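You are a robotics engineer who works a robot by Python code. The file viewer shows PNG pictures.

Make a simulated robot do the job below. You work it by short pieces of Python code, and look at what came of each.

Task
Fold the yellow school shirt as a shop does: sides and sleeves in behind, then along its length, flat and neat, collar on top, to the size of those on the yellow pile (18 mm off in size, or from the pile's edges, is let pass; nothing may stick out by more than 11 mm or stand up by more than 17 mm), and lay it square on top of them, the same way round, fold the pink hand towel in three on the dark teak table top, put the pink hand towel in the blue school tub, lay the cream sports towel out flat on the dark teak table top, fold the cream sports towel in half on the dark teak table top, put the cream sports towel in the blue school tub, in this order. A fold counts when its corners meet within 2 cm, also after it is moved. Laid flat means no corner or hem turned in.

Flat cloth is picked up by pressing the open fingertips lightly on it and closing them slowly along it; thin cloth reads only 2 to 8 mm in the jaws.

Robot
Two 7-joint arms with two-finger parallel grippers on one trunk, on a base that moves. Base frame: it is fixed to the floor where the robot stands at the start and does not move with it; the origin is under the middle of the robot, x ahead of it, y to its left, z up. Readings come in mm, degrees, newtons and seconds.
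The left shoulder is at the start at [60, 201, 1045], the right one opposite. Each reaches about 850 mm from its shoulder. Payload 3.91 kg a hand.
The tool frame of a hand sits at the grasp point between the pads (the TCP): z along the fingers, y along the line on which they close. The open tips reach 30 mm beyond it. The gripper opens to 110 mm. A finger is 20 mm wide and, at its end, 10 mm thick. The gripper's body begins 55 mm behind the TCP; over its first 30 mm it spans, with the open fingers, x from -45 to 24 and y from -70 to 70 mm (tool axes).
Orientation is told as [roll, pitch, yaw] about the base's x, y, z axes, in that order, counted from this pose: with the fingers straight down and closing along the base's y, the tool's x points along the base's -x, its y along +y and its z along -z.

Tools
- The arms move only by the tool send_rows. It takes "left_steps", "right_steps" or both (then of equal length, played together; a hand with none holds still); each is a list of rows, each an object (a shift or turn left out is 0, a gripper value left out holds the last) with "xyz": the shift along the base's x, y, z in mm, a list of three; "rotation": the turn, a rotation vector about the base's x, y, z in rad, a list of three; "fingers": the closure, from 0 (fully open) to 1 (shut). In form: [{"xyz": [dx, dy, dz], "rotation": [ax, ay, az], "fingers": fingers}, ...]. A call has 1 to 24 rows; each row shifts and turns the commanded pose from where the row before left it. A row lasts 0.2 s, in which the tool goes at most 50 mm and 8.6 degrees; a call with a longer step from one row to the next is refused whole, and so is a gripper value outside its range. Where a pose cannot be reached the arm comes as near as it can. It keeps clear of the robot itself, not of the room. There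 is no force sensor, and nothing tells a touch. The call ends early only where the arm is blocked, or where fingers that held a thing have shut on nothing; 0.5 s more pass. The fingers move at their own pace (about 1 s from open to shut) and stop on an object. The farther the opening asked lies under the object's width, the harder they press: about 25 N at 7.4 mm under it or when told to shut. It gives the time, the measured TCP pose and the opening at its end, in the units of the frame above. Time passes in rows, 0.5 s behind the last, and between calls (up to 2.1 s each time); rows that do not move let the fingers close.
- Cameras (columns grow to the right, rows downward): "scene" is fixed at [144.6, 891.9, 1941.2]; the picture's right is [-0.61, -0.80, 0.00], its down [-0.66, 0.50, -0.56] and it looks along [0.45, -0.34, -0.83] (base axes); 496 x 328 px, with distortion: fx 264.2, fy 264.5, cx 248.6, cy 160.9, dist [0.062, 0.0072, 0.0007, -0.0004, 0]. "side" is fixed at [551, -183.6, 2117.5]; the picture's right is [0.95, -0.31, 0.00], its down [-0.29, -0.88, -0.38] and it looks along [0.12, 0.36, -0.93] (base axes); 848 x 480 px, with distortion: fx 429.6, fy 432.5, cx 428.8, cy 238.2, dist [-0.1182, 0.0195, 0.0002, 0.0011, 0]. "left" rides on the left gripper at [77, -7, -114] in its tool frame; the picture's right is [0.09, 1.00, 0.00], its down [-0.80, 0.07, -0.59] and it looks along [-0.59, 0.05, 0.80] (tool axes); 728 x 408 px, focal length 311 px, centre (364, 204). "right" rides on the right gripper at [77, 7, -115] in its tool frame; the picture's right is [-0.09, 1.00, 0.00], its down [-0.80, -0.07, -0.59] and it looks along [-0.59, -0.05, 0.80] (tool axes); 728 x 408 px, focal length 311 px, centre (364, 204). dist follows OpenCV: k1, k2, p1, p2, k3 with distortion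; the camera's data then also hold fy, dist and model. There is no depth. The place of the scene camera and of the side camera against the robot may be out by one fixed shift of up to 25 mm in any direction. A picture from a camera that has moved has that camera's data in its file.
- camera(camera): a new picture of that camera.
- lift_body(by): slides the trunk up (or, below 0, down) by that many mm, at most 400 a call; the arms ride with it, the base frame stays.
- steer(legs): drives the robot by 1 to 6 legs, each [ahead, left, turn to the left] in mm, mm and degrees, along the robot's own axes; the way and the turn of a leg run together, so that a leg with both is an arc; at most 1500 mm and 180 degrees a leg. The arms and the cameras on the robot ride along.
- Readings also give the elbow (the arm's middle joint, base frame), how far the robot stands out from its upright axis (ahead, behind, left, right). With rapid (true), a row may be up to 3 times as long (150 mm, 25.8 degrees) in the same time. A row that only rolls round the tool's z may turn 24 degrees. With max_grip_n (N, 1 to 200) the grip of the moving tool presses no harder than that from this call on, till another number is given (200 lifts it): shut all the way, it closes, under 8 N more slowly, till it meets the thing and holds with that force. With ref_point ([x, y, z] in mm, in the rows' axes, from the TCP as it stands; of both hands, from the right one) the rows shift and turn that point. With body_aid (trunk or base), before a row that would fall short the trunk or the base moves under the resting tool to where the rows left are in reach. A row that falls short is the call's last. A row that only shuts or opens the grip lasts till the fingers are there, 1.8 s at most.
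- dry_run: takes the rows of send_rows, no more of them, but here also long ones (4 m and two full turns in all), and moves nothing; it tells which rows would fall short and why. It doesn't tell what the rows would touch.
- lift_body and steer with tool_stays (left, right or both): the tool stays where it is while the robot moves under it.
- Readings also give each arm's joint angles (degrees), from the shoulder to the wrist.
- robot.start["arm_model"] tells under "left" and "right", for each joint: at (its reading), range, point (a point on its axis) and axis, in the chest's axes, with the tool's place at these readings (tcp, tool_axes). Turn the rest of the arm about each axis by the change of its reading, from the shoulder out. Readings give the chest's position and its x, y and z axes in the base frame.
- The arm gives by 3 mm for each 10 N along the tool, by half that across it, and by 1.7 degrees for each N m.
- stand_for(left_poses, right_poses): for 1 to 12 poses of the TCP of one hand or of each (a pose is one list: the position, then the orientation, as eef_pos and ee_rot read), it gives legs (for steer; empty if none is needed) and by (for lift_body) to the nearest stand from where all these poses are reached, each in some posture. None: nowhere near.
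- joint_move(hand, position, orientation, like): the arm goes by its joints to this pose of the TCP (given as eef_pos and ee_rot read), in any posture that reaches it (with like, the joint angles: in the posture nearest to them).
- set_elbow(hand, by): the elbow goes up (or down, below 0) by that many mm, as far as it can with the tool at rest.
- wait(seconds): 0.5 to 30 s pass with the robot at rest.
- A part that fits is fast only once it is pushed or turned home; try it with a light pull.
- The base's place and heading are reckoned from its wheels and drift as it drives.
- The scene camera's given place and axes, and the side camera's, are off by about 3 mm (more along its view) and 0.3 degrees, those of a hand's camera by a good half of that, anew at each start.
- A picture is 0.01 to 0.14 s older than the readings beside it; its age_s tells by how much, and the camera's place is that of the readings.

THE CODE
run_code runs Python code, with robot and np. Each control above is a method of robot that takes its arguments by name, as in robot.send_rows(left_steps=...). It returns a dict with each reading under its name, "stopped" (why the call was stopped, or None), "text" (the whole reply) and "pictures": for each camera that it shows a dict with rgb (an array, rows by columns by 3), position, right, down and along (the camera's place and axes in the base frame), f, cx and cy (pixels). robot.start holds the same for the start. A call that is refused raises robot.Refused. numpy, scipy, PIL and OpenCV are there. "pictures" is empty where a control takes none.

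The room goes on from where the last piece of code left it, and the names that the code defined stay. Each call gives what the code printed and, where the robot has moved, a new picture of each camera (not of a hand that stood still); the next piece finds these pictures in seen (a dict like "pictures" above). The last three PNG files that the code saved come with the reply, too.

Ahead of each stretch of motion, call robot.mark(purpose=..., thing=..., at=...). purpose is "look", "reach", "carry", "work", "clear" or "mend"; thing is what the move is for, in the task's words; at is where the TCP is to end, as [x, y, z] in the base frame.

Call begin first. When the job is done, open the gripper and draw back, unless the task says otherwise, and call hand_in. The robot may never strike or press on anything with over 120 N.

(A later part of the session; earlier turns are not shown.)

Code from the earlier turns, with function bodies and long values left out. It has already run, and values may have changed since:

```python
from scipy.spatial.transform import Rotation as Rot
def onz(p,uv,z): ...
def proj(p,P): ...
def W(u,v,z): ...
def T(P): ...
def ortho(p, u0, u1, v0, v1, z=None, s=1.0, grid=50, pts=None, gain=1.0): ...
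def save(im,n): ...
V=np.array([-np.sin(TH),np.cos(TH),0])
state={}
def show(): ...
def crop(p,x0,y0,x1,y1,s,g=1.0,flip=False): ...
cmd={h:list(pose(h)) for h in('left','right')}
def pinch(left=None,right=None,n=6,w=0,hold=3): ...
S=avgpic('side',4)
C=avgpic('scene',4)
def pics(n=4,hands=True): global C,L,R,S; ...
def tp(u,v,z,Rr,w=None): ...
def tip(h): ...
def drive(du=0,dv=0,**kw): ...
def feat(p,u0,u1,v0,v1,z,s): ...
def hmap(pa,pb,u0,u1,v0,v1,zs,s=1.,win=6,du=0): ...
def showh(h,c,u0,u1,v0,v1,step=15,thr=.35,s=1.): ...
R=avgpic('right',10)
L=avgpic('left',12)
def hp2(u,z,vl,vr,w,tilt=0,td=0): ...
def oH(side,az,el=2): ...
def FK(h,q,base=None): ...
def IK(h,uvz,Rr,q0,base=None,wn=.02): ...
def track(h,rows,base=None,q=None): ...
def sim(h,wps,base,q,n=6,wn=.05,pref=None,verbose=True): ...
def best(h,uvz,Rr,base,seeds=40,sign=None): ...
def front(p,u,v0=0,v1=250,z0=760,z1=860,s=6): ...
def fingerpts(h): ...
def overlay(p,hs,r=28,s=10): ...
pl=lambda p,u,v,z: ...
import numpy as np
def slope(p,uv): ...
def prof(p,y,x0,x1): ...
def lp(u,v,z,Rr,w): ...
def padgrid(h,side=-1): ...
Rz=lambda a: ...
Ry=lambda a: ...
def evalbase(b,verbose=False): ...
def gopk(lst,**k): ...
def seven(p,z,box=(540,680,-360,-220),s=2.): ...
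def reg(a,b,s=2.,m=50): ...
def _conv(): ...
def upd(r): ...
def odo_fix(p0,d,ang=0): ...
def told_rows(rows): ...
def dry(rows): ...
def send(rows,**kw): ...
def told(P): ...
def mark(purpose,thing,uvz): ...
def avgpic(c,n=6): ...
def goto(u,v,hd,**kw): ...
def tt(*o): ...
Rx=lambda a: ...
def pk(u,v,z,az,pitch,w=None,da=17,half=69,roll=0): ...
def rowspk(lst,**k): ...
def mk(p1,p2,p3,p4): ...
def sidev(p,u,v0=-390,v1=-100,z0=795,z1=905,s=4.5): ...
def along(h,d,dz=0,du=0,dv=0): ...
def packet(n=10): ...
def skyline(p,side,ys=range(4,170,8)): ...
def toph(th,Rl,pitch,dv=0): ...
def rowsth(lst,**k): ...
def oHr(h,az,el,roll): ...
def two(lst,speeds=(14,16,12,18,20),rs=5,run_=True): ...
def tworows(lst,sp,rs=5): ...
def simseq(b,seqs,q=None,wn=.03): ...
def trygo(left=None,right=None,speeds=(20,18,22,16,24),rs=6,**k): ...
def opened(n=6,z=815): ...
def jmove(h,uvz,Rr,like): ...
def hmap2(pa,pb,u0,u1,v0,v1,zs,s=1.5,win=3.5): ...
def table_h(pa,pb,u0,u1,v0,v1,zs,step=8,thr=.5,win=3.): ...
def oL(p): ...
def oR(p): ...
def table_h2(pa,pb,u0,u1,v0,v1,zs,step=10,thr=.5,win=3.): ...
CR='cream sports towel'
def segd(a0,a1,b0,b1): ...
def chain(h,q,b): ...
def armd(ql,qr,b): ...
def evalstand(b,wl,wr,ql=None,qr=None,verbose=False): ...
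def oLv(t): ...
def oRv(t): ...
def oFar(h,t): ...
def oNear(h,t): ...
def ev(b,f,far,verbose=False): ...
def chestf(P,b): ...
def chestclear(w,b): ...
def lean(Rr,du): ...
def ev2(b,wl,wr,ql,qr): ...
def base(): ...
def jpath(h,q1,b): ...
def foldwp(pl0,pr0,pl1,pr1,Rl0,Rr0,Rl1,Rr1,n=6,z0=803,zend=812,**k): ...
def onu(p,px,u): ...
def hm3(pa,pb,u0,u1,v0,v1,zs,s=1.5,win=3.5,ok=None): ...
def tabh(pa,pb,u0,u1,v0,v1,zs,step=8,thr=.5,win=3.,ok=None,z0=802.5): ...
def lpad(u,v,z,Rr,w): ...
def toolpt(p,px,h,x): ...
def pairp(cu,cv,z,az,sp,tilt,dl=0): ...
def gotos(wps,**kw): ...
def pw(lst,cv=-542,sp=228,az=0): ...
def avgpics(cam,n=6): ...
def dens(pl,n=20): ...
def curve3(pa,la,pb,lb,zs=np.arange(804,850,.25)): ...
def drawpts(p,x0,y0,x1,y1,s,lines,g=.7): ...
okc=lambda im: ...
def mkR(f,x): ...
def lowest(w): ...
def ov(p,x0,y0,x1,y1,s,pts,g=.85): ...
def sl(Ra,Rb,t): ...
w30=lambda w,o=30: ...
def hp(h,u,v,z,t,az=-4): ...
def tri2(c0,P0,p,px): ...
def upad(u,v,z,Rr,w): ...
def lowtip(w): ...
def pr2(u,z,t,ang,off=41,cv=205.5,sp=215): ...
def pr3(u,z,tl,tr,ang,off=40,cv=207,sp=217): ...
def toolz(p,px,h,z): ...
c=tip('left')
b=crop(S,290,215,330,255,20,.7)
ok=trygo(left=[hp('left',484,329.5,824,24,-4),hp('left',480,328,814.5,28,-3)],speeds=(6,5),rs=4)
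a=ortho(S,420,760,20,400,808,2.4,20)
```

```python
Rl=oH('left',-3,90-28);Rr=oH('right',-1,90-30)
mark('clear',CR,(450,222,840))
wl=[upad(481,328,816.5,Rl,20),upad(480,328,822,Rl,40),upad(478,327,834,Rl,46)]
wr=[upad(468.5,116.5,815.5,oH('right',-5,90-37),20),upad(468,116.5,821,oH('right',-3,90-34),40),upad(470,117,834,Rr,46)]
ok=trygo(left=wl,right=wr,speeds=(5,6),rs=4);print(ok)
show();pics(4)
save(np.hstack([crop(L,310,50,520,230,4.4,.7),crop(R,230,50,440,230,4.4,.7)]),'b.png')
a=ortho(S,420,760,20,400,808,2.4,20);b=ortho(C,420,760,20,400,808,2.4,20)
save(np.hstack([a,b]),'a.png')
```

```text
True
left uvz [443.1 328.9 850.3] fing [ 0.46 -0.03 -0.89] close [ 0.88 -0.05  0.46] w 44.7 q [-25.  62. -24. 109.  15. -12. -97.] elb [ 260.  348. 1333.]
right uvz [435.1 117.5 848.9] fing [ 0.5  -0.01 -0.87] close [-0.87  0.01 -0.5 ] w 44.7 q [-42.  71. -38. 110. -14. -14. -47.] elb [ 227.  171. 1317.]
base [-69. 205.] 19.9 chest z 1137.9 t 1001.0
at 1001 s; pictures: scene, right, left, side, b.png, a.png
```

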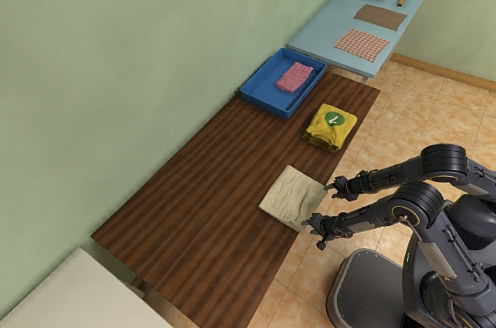

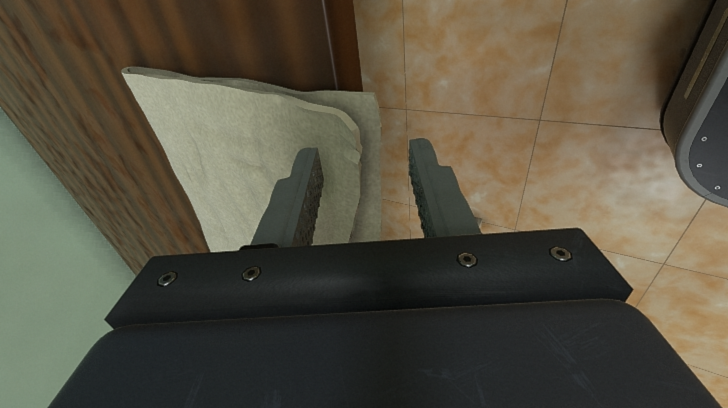

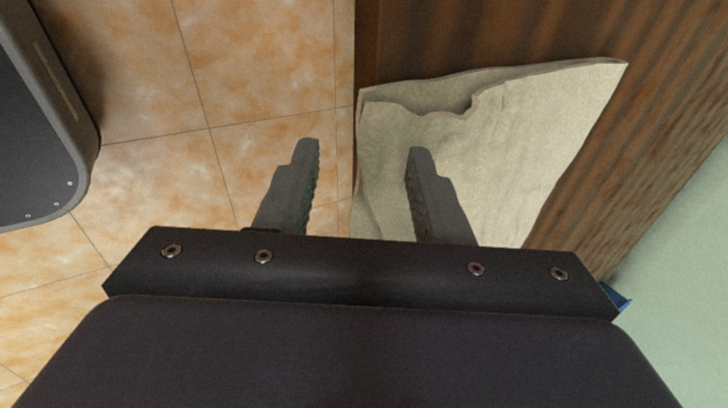

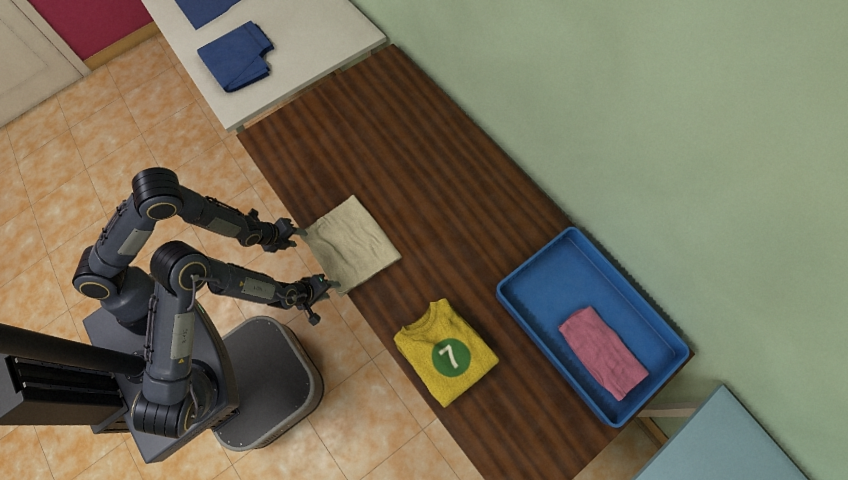

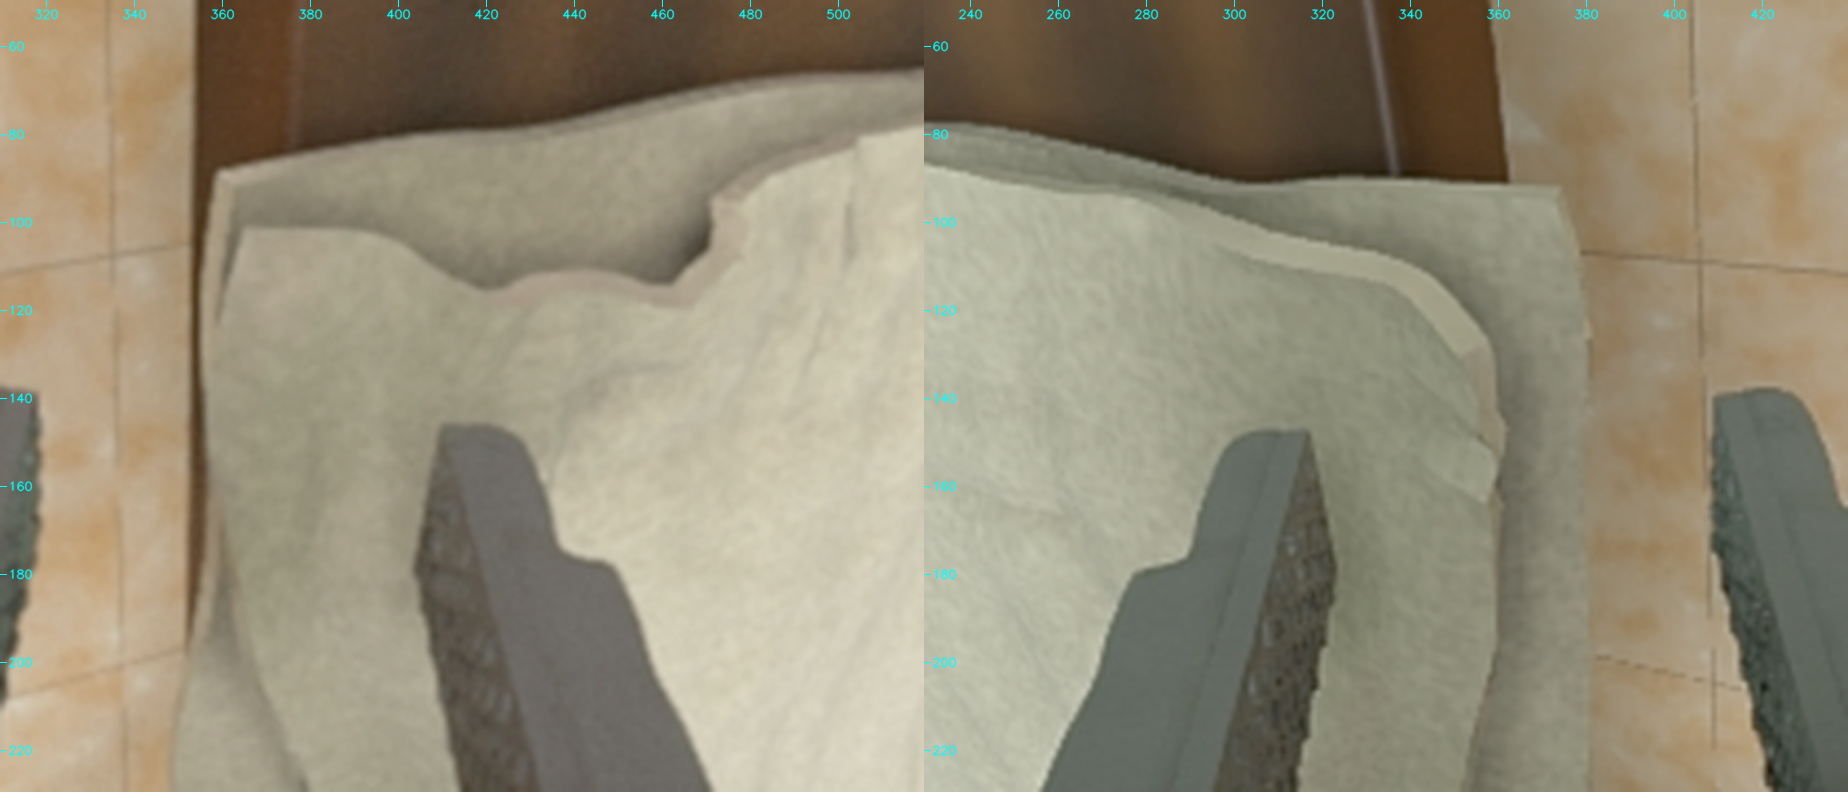

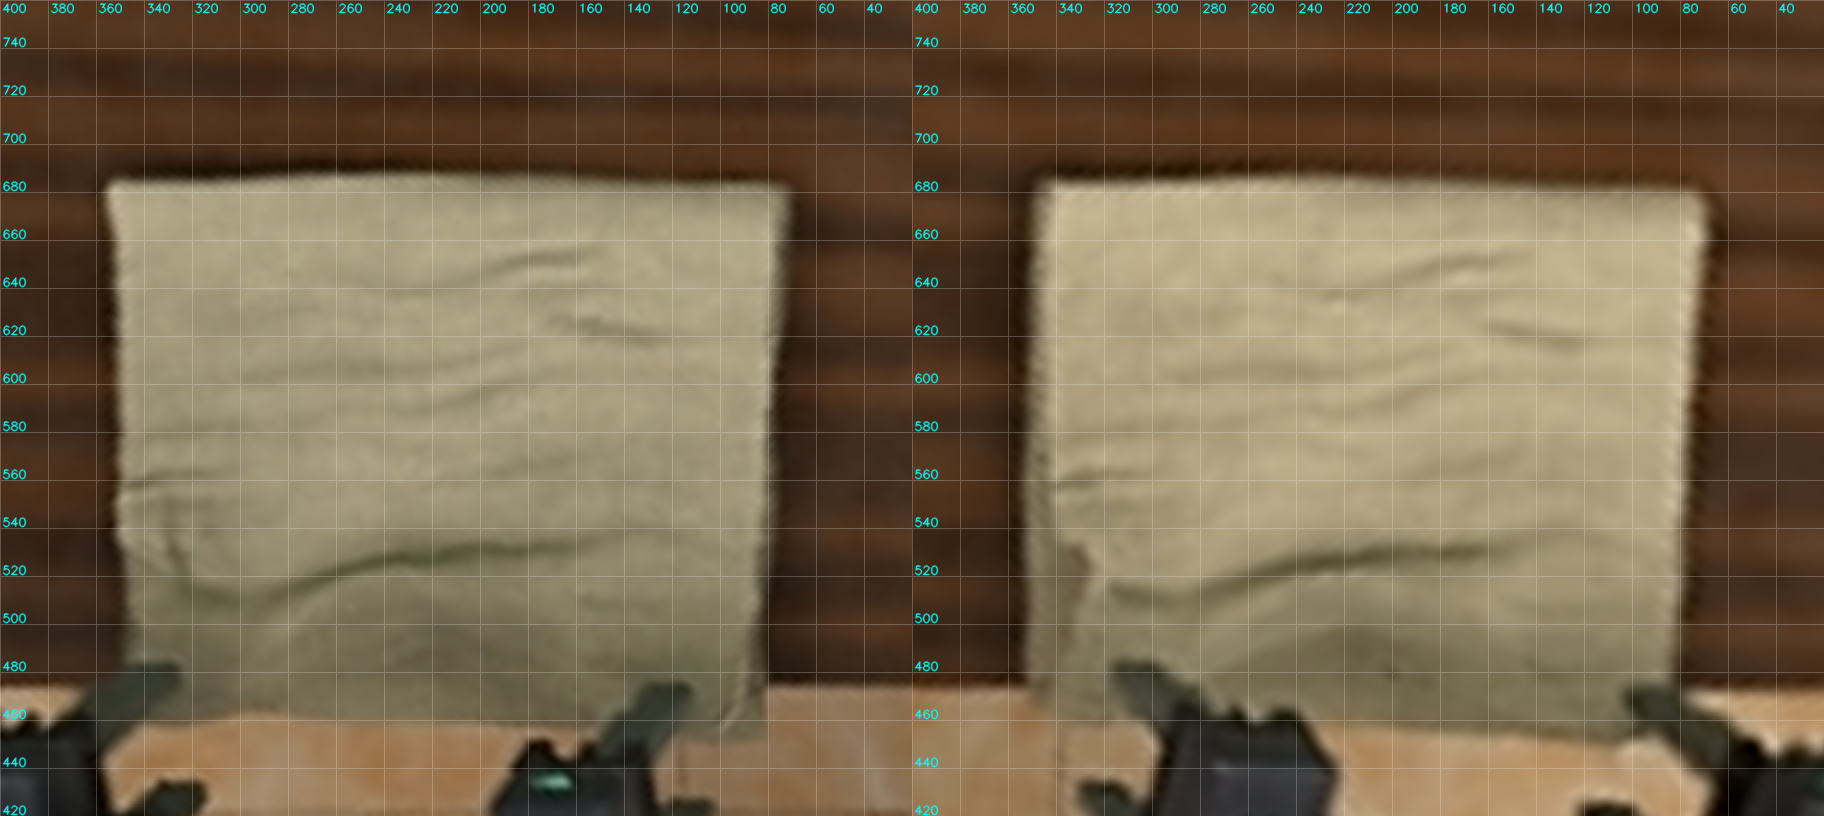

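```python
for z in(805,809,813): print(z,'L bottom',T(onz(L,(359,89),z-4)).round(1),T(onz(L,(355,125),z-4)).round(1),T(onz(L,(355,170),z-4)).round(1),'top',T(onz(L,(364,101),z)).round(1),T(onz(L,(358,135),z)).round(1),T(onz(L,(362,180),z)).round(1))
for z in(800,804): print(z,'R bottom',[T(onz(R,px,z)).round(1).tolist() for px in((374,92),(381,125),(380,170),(335,90))])
for z in(809,815,821,827): print(z,'R top',[T(onz(R,px,z)).round(1).tolist() for px in((357,128),(361,148),(359,200),(338,108),(300,102))])
p=proj(S,W(457,98,808)[None])[0];print(p,tt((R,(357,128)),(S,tuple(p))))
print('edge',[T(onz(L,px,802)).round(1).tolist() for px in((378,10),(376,75))],[T(onz(R,px,802)).round(1).tolist() for px in((324,10),(337,85))])
save(crop(S,325,275,360,305,24,.8),'a.png')
```

```text
805 L bottom [464.  355.8 801. ] [462.2 336.1 801. ] [463.  306.4 801. ] top [465.1 350.7 805. ] [462.2 331.9 805. ] [466.1 300.6 805. ]
809 L bottom [461.9 357.2 805. ] [460.2 338.1 805. ] [461.  309.2 805. ] top [463.  352.3 809. ] [460.1 334.  809. ] [463.9 303.7 809. ]
813 L bottom [459.9 358.7 809. ] [458.2 340.1 809. ] [458.9 312.  809. ] top [460.8 353.9 813. ] [458.1 336.2 813. ] [461.7 306.7 813. ]
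800 R bottom [[453.1, 89.7, 800.0], [450.3, 107.6, 800.0], [453.3, 136.8, 800.0], [478.0, 90.1, 800.0]]
804 R bottom [[450.8, 88.4, 804.0], [448.1, 105.7, 804.0], [451.0, 134.1, 804.0], [475.0, 88.7, 804.0]]
809 R top [[460.4, 106.8, 809.0], [459.3, 118.7, 809.0], [465.5, 156.7, 809.0], [471.1, 96.6, 809.0], [497.5, 95.3, 809.0]]
815 R top [[456.4, 103.9, 815.0], [455.4, 115.2, 815.0], [461.3, 151.5, 815.0], [466.7, 94.1, 815.0], [491.9, 92.9, 815.0]]
821 R top [[452.5, 101.0, 821.0], [451.5, 111.8, 821.0], [457.1, 146.4, 821.0], [462.2, 91.7, 821.0], [486.3, 90.5, 821.0]]
827 R top [[448.5, 98.0, 827.0], [447.6, 108.3, 827.0], [452.9, 141.3, 827.0], [457.8, 89.2, 827.0], [480.7, 88.1, 827.0]]
[338.57 292.23] (array([456.3,  99.6, 815.2]), [3.9, 3.9])
edge [[472.1, 391.1, 802.0], [473.2, 362.3, 802.0]] [[475.8, 51.7, 802.0], [474.6, 86.6, 802.0]]
at 1001 s; pictures: a.png
```

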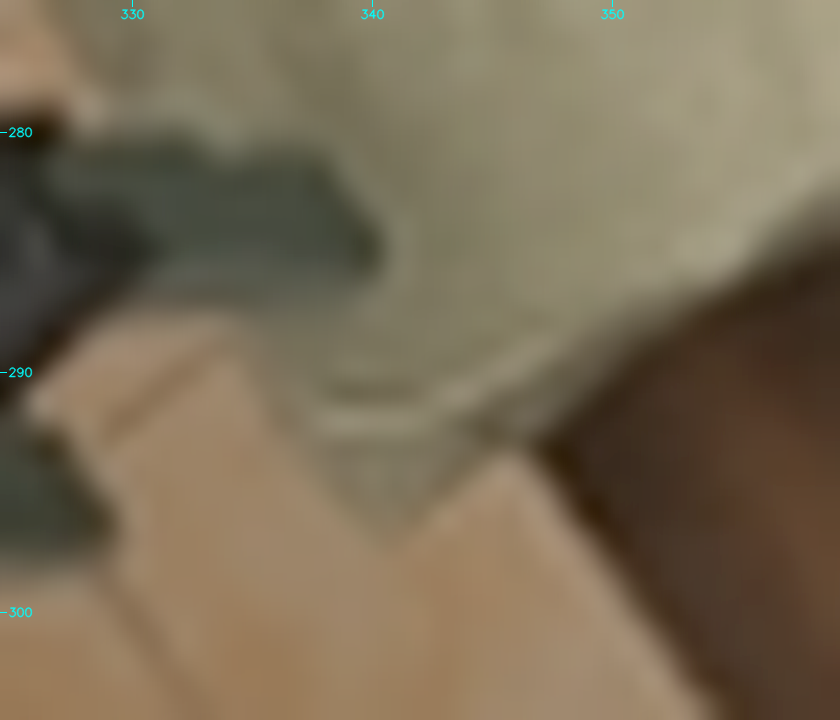

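```python
ql=np.array(state['left_joint angles'],float);qr=np.array(state['right_joint angles'],float)
for b in(base(),(-130,215,1135,.5)):
  for tl,tr,al,ar in((45,45,-8,8),(45,45,-5,5),(50,50,-10,10),(50,50,-6,6),(55,55,-10,10),(55,55,-6,6),(42,42,-4,4)):
    Rl=oH('left',al,90-tl);Rr=oH('right',ar,90-tr)
    wl=[upad(483,337,807,Rl,44),upad(474,337,807,Rl,40),upad(472,337,809,Rl,0)]
    wr=[upad(473,106,812,Rr,44),upad(474,106,809,Rr,40),upad(472,106,809,Rr,0)]
    print(round(b[0]),tl,tr,al,ar,ev2(b,wl,wr,ql,qr))
```

```text
-69 45 45 -8 8 [(0.0, 175, 112, 176), (0.0, 175, 113, 178), (0.0, 182, 112, 190)]
-69 45 45 -5 5 [(0.0, 154, 112, 172), (0.0, 154, 112, 175), (0.0, 162, 112, 187)]
-69 50 50 -10 10 [(0.0, 174, 112, 172), (0.0, 174, 113, 174), (0.0, 179, 113, 184)]
-69 50 50 -6 6 [(0.0, 145, 112, 167), (0.0, 145, 113, 169), (0.0, 151, 113, 180)]
-69 55 55 -10 10 [(0.0, 161, 112, 167), (0.0, 161, 113, 169), (0.0, 164, 113, 178)]
-69 55 55 -6 6 [(0.0, 131, 112, 162), (0.0, 131, 113, 164), (0.0, 136, 113, 173)]
-69 42 42 -4 4 [(0.0, 158, 111, 176), (0.0, 158, 112, 179), (0.0, 167, 111, 191)]
-130 45 45 -8 8 [(0.0, 207, 99, 239), (0.0, 206, 101, 242), (0.0, 212, 100, 253)]
-130 45 45 -5 5 [(0.0, 182, 99, 236), (0.0, 182, 101, 238), (0.0, 189, 100, 250)]
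-130 50 50 -10 10 [(0.0, 206, 100, 235), (0.0, 206, 102, 238), (0.0, 210, 101, 248)]
-130 50 50 -6 6 [(0.0, 174, 100, 231), (0.0, 174, 102, 233), (0.0, 179, 101, 243)]
-130 55 55 -10 10 [(0.0, 192, 100, 231), (0.0, 192, 102, 233), (0.0, 195, 102, 242)]
-130 55 55 -6 6 [(0.0, 160, 100, 226), (0.0, 160, 102, 228), (0.0, 164, 102, 237)]
-130 42 42 -4 4 [(0.0, 185, 98, 240), (0.0, 185, 100, 242), (0.0, 193, 99, 255)]
at 1001 s; pictures: none, as the robot has not moved
```

```python
Rl=oH('left',-7,90-52);Rr=oH('right',7,90-52)
wl=[upad(476,333,830,oH('left',-6,90-44),46),upad(479,336.5,817,Rl,46),upad(484,336.5,807,Rl,44),upad(475,336.5,807,Rl,40)]
wr=[upad(469,110,832,oH('right',4,90-44),46),upad(471,107,821,Rr,46),upad(474,106.5,813,Rr,44),upad(475,106.5,809.5,Rr,40)]
for w in wl+wr: print(lowtip(w))
print(ev2(base(),wl,wr,ql,qr))
mark('reach',CR,(440,221,812))
ok=trygo(left=wl[:2],right=wr[:2],speeds=(10,8),rs=6);print(ok)
ok=ok and trygo(left=wl[2:],right=wr[2:],speeds=(5,4),rs=4);print(ok)
show();pics(3)
save(np.hstack([crop(L,290,50,500,230,4.4,.7),crop(R,230,50,440,230,4.4,.7)]),'b.png')
```

```text
(array([444.1, 346.4, 798. ]), array([442. , 326.5, 798. ]))
(array([452.1, 349.9, 780.8]), array([449.7, 330. , 780.8]))
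(array([458.3, 349.7, 772.3]), array([455.9, 329.9, 772.3]))
(array([451.8, 349.4, 775.5]), array([449.3, 329.6, 775.5]))
(array([436.7,  97.7, 800. ]), array([435.3, 117.7, 800. ]))
(array([444.1,  93.6, 784.8]), array([441.7, 113.5, 784.8]))
(array([448.3,  93.3, 778.3]), array([445.9, 113.1, 778.3]))
(array([451.8,  93.6, 778. ]), array([449.3, 113.4, 778. ]))
[(0.0, 156, 115, 168), (0.0, 145, 114, 163), (0.0, 146, 112, 167), (0.0, 146, 113, 169)]
True
True
left uvz [439.7 341.3 810.3] fing [ 0.78 -0.1  -0.62] close [ 0.61 -0.07  0.79] w 40.2 q [-11.  74. -16. 114.   2. -57. -96.] elb [ 309.  384. 1247.]
right uvz [438.9 102.  812.8] fing [ 0.78  0.1  -0.62] close [-0.61 -0.08 -0.79] w 40.7 q [-45.  92. -44. 114.   3. -54. -51.] elb [ 231.  236. 1208.]
base [-69. 205.] 19.9 chest z 1138.0 t 1004.9
at 1005 s; pictures: scene, right, left, side, b.png
```

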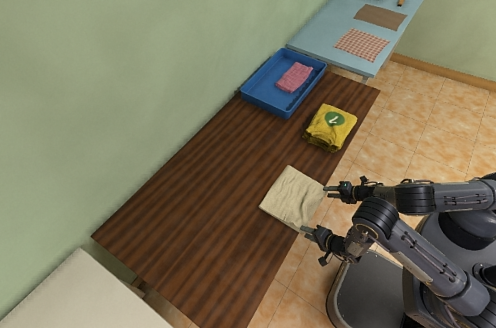

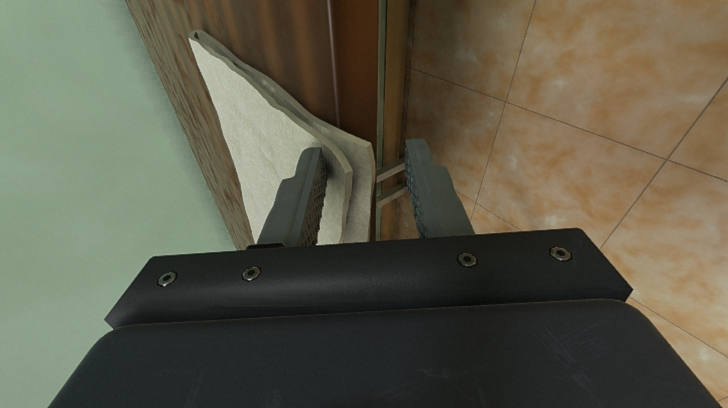

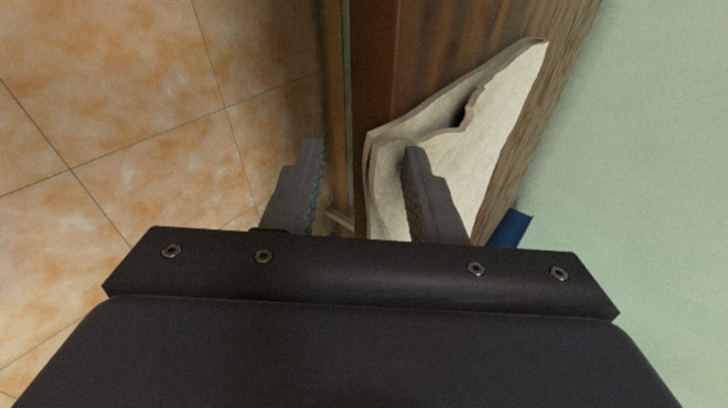

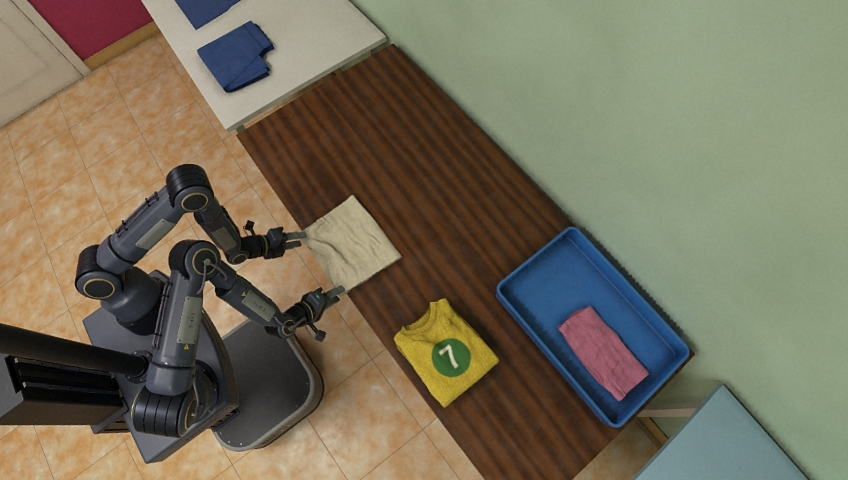

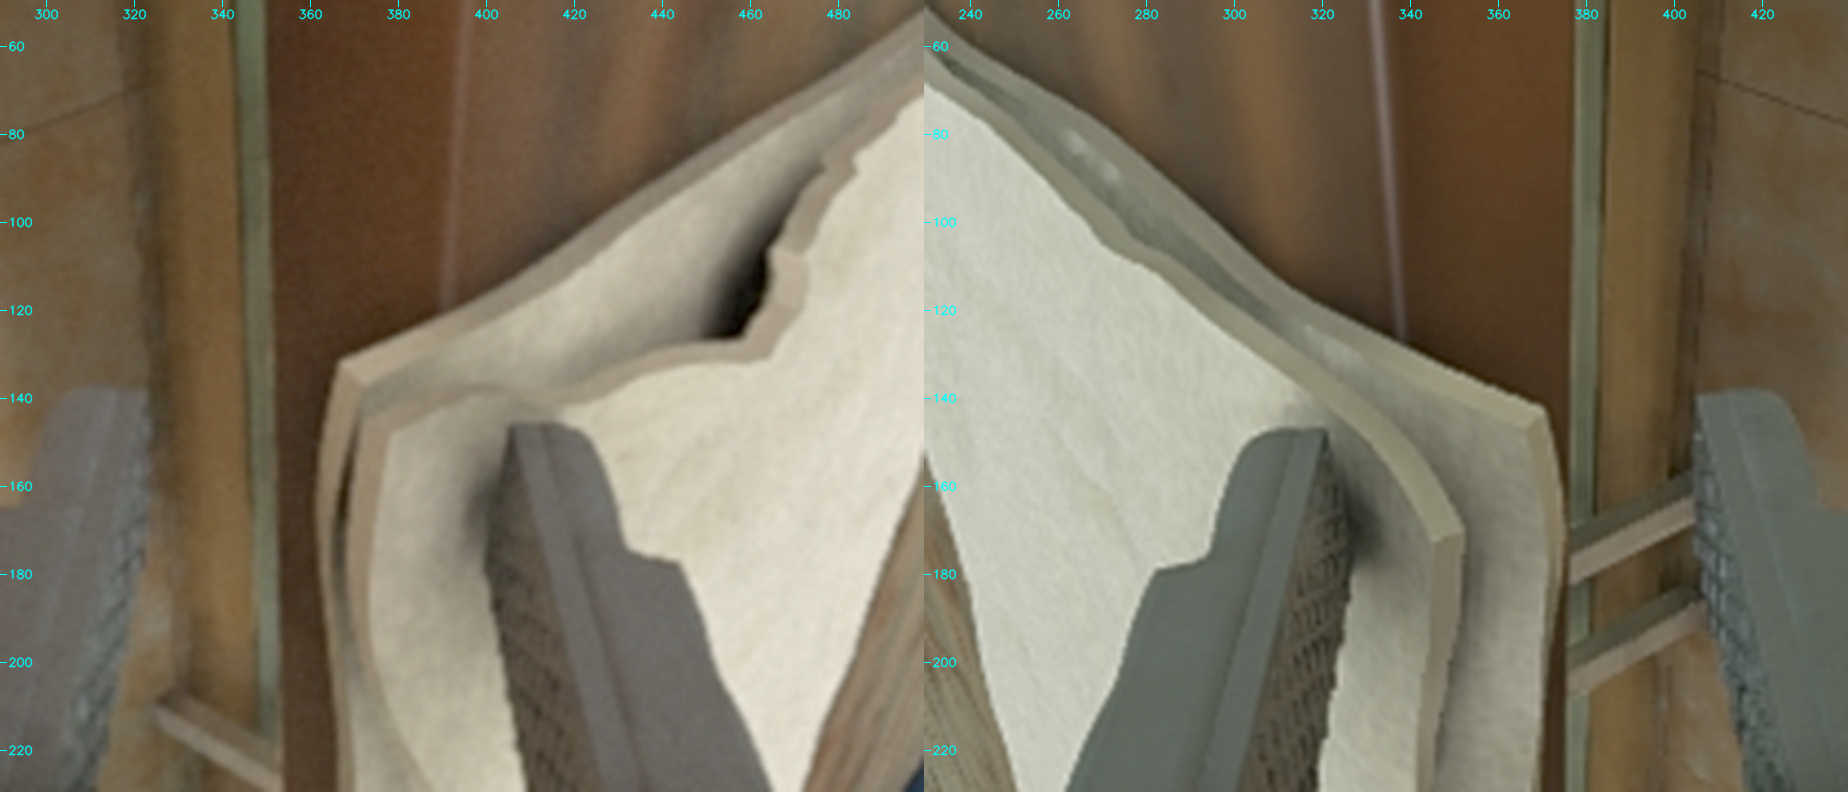

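```python
print([T(onz(L,px,z)).round(1).tolist() for px,z in(((368,133),803),((362,165),803),((375,145),808),((372,180),808))])
print([T(onz(R,px,z)).round(1).tolist() for px,z in(((369,143),802),((374,175),802),((349,170),817))])
wl=[upad(474,336.5,808.5,Rl,22),upad(472,336.5,809,Rl,6),upad(471,336.5,809,Rl,0)]
wr=[upad(475,106.5,810,Rr,22),upad(473.5,106.5,809.5,Rr,6),upad(472.5,106.5,809,Rr,0)]
for w in wl+wr: print(lowtip(w))
ok=trygo(left=wl,right=wr,speeds=(4,3.5),rs=4);print(ok)
send({'left':[{'fingers':1.0}]*3,'right':[{'fingers':1.0}]*3})
show();pics(3)
save(np.hstack([crop(L,270,50,480,230,4.4,.7),crop(R,250,50,460,230,4.4,.7)]),'b.png')
```

```text
[[450.1, 362.6, 803.0], [446.2, 348.2, 803.0], [448.6, 359.3, 808.0], [447.4, 341.4, 808.0]]
[[447.8, 85.6, 802.0], [444.0, 101.0, 802.0], [442.7, 90.5, 817.0]]
(array([461.8, 348.1, 791.2]), array([459.3, 328.2, 791.2]))
(array([469.6, 346.9, 804.3]), array([467.1, 327. , 804.3]))
(array([472.2, 346.4, 809. ]), array([469.8, 326.6, 809. ]))
(array([462.8,  94.9, 792.7]), array([460.3, 114.8, 792.7]))
(array([471.1,  96.1, 804.8]), array([468.6, 116. , 804.8]))
(array([473.7,  96.6, 809. ]), array([471.3, 116.4, 809. ]))
True
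left uvz [447.5 339.6 827.9] fing [ 0.78 -0.1  -0.62] close [ 0.61 -0.08  0.79] w 5.3 q [-12.  71. -16. 115.   3. -54. -96.] elb [ 302.  385. 1266.]
right uvz [448.8 103.6 828.3] fing [ 0.78  0.1  -0.62] close [-0.61 -0.08 -0.78] w 4.8 q [-45.  89. -46. 114.   1. -51. -51.] elb [ 229.  231. 1225.]
base [-69. 205.] 19.9 chest z 1138.0 t 1007.4
at 1007 s; pictures: scene, right, left, side, b.png
```

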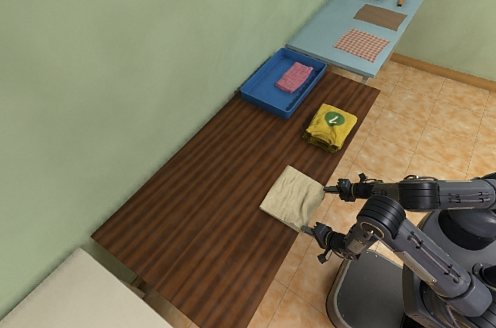

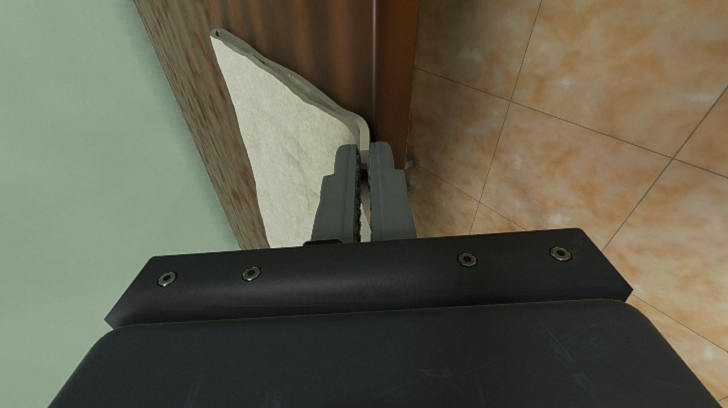

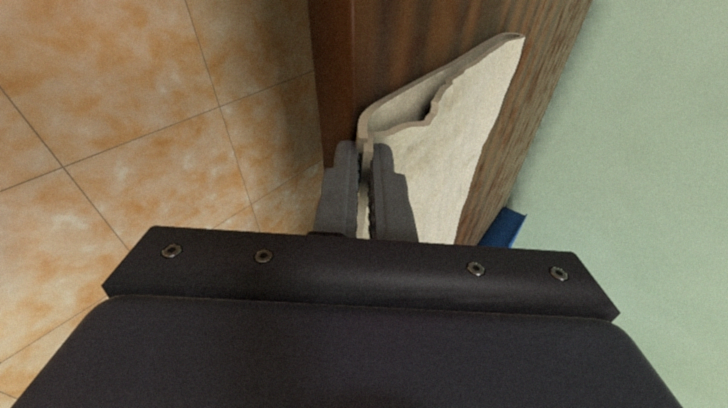

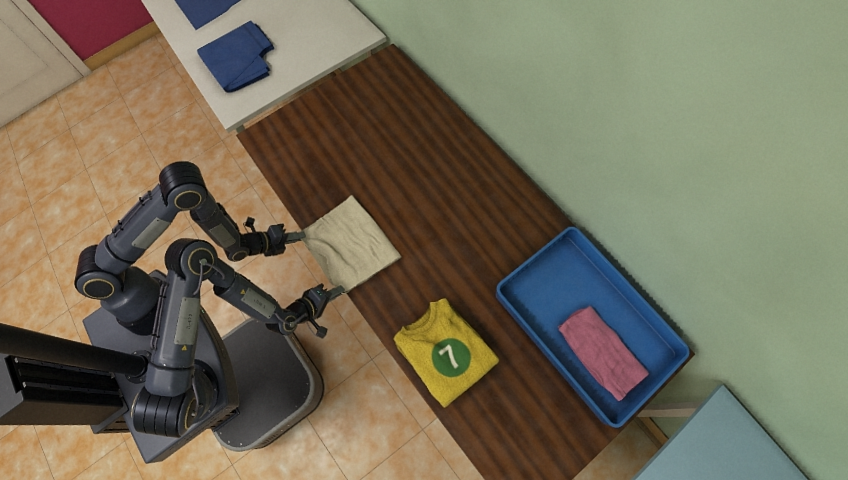

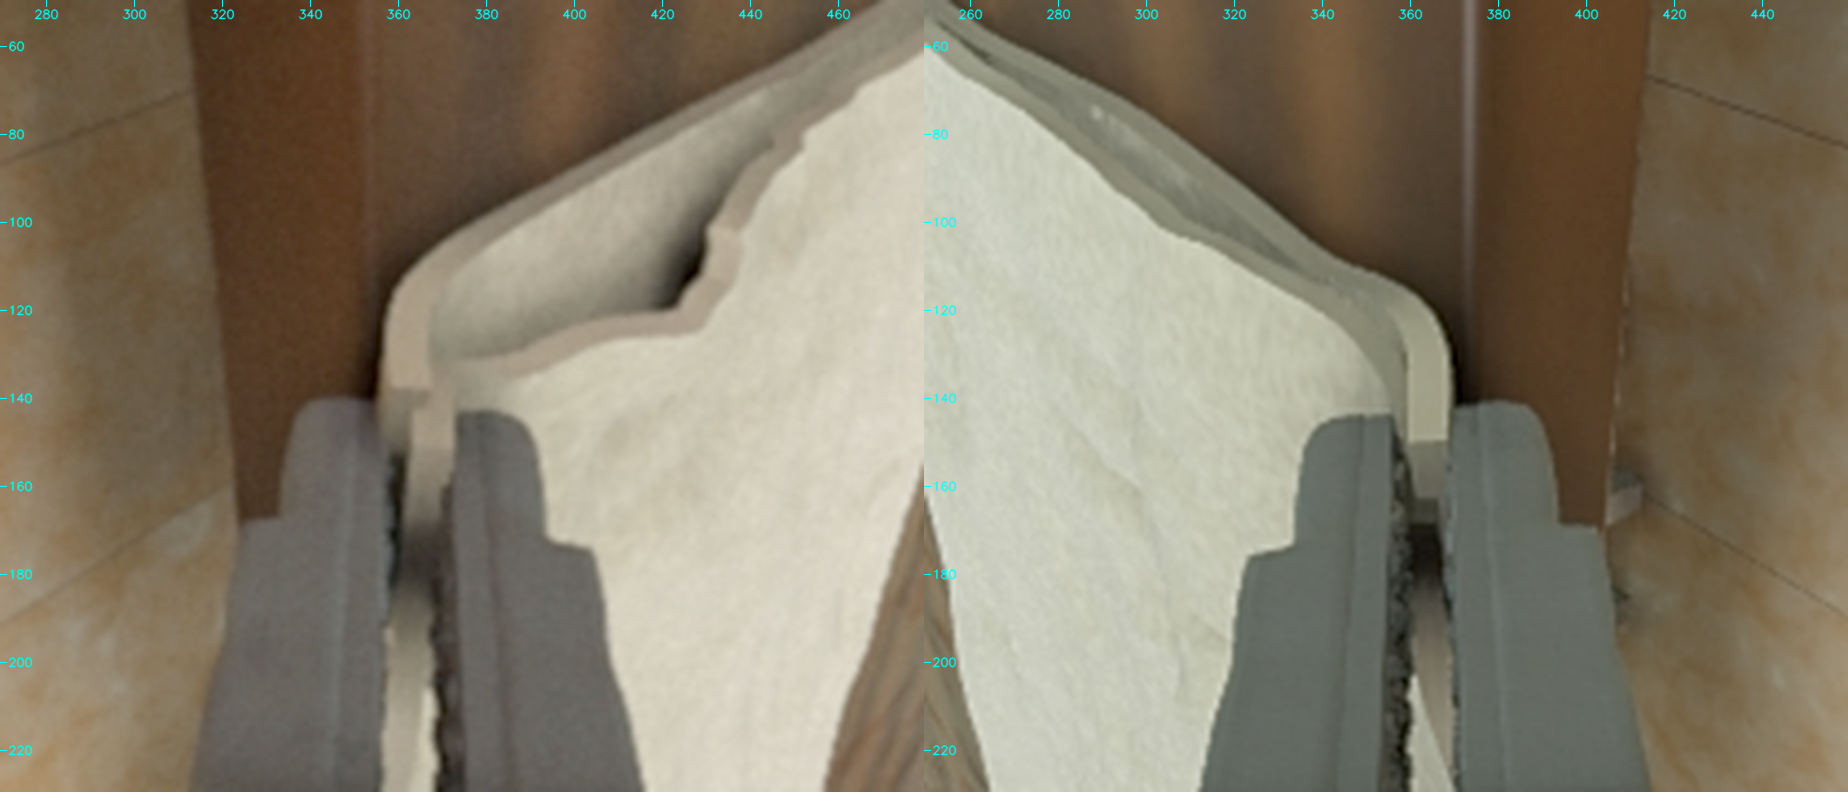

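```python
RL0=cmd['left'][1].copy();RR0=cmd['right'][1].copy()
def rigid(u,v,z,t,dz=0,sp=229,du=0):
    Q=Rot.from_rotvec(V*np.radians(52-t)).as_matrix()
    return tp(u+du/2,v+sp/2,z-dz/2,Q@RL0,0),tp(u-du/2,v-sp/2,z+dz/2,Q@RR0,0)
ql=np.array(state['left_joint angles'],float);qr=np.array(state['right_joint angles'],float)
wp=[rigid(478,221,850,50),rigid(535,218,950,44),rigid(630,212,1040,40),rigid(690,206,1165,42)]
print([T(w[1][:,2]).round(2) for w in wp[-1]])
wl=[w[0] for w in wp];wr=[w[1] for w in wp]
print(ev2(base(),wl,wr,ql,qr))
mark('carry',CR,(670,206,1187))
ok=trygo(left=wl,right=wr,speeds=(22,20,24),rs=5);print(ok)
show();pics(3)
save(np.hstack([crop(L,150,0,420,230,3.5,.7),crop(R,310,0,580,230,3.5,.7)]),'b.png')
```

```text
[array([ 0.66, -0.1 , -0.74]), array([ 0.66,  0.1 , -0.74])]
[(0.0, 179, 116, 187), (0.0, 234, 106, 254), (0.0, 234, 79, 358), (0.0, 234, 51, 416)]
True
left uvz [ 669.5  323.  1187.2] fing [ 0.66 -0.09 -0.74] close [ 0.74 -0.07  0.67] w 5.3 q [-29.  51. -34.  53.  10.  41. -94.] elb [ 221.  364. 1380.]
right uvz [ 670.3   88.2 1187.8] fing [ 0.66  0.1  -0.74] close [-0.74 -0.08 -0.67] w 4.7 q [-10.  47.   6.  54. -33.  44. -74.] elb [ 236.  -30. 1369.]
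base [-69. 205.] 19.9 chest z 1137.6 t 1012.8
at 1014 s; pictures: scene, right, left, side, b.png
```

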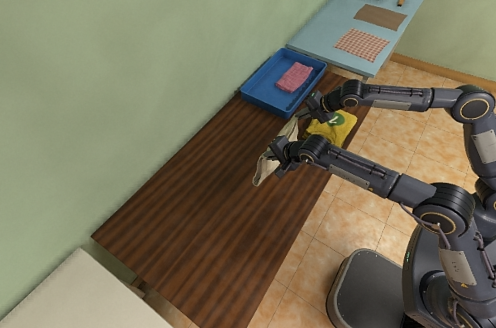

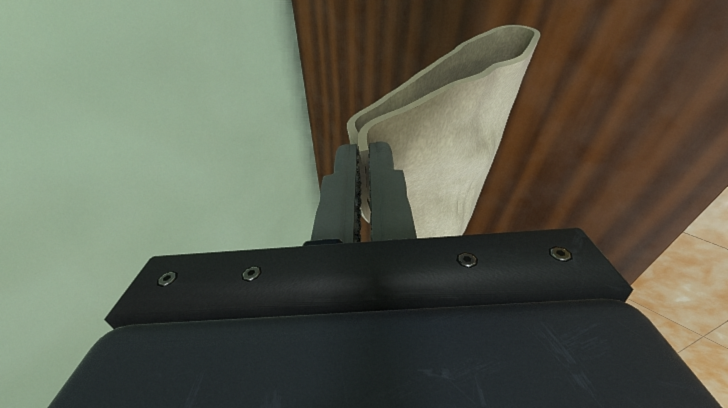

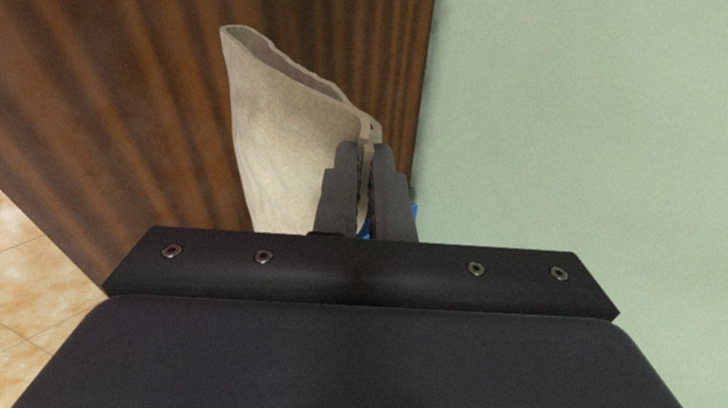

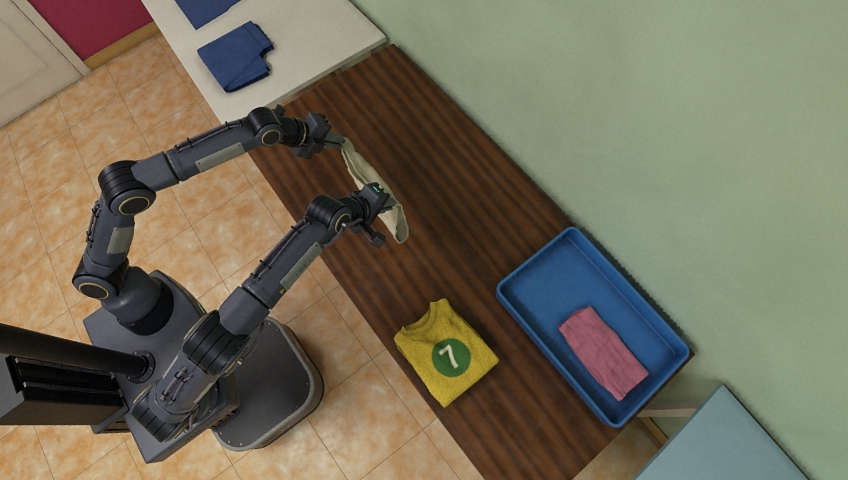

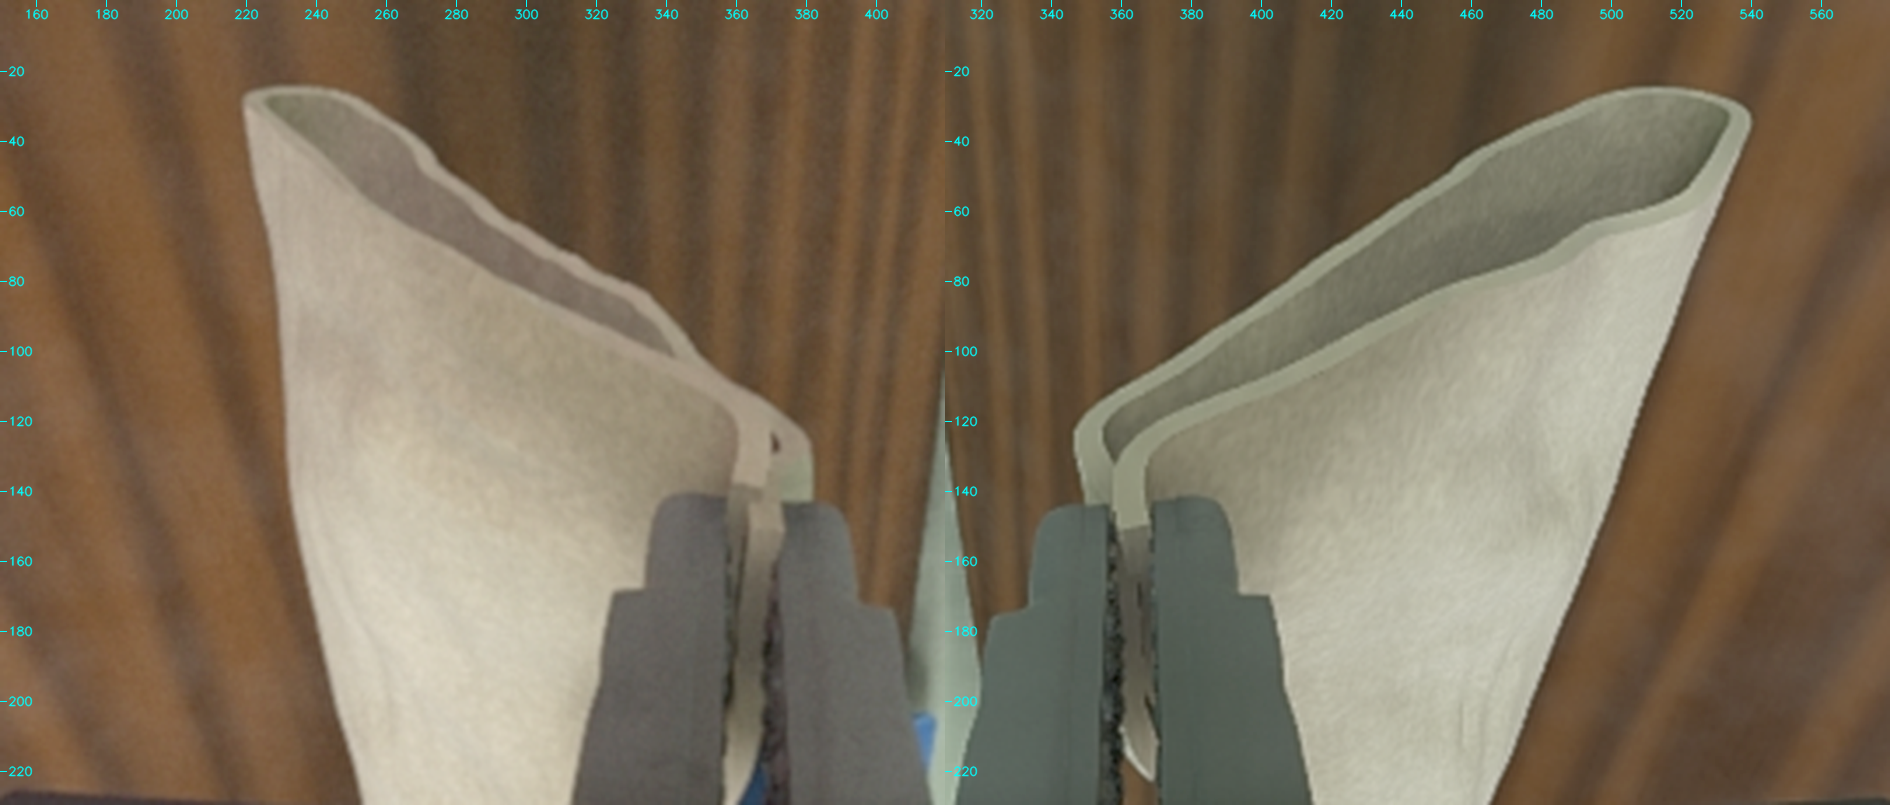

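```python
save(np.hstack([crop(S,380,215,420,255,20,.8),crop(C,240,160,280,200,20,.8)]),'a.png')
for z in(940,950,960): print(z,T(onz(R,(537,30),z)).round(),T(onz(L,(222,26),z)).round(),T(onz(S,(404,242),z)).round(),T(onz(C,(255,186),z)).round())
print(tip('left'),tip('right'))
mark('carry',CR,(1020,-350,1187))
r=goto(280,-348,0)
print(r.get('stopped'))
show();pics(3)
a=ortho(S,780,1220,-760,-120,862,1.4,50);b=ortho(L,780,1220,-560,-120,862,1.4,50)
save(np.hstack([a,b]),'b.png')
```

```text
940 [686.  71. 940.] [714. 341. 940.] [693.  61. 940.] [713. 329. 940.]
950 [684.  69. 950.] [710. 343. 950.] [691.  57. 950.] [711. 334. 950.]
960 [681.  66. 960.] [707. 345. 960.] [689.  54. 960.] [708. 339. 960.]
[ 689.99  320.51 1165.  ] [ 689.99   91.49 1165.  ]
None
left uvz [1015.2 -239.3 1187.4] fing [ 0.66 -0.1  -0.74] close [ 0.74 -0.08  0.67] w 5.3 q [-29.  51. -34.  53.  10.  41. -94.] elb [ 567. -194. 1380.]
right uvz [1012.4 -473.9 1187.8] fing [ 0.66  0.09 -0.74] close [-0.74 -0.07 -0.67] w 4.7 q [-10.  47.   6.  54. -33.  44. -74.] elb [ 576. -588. 1370.]
base [ 271. -348.] 19.3 chest z 1137.6 t 1018.4
at 1020 s; pictures: scene, right, left, side, a.png, b.png
```

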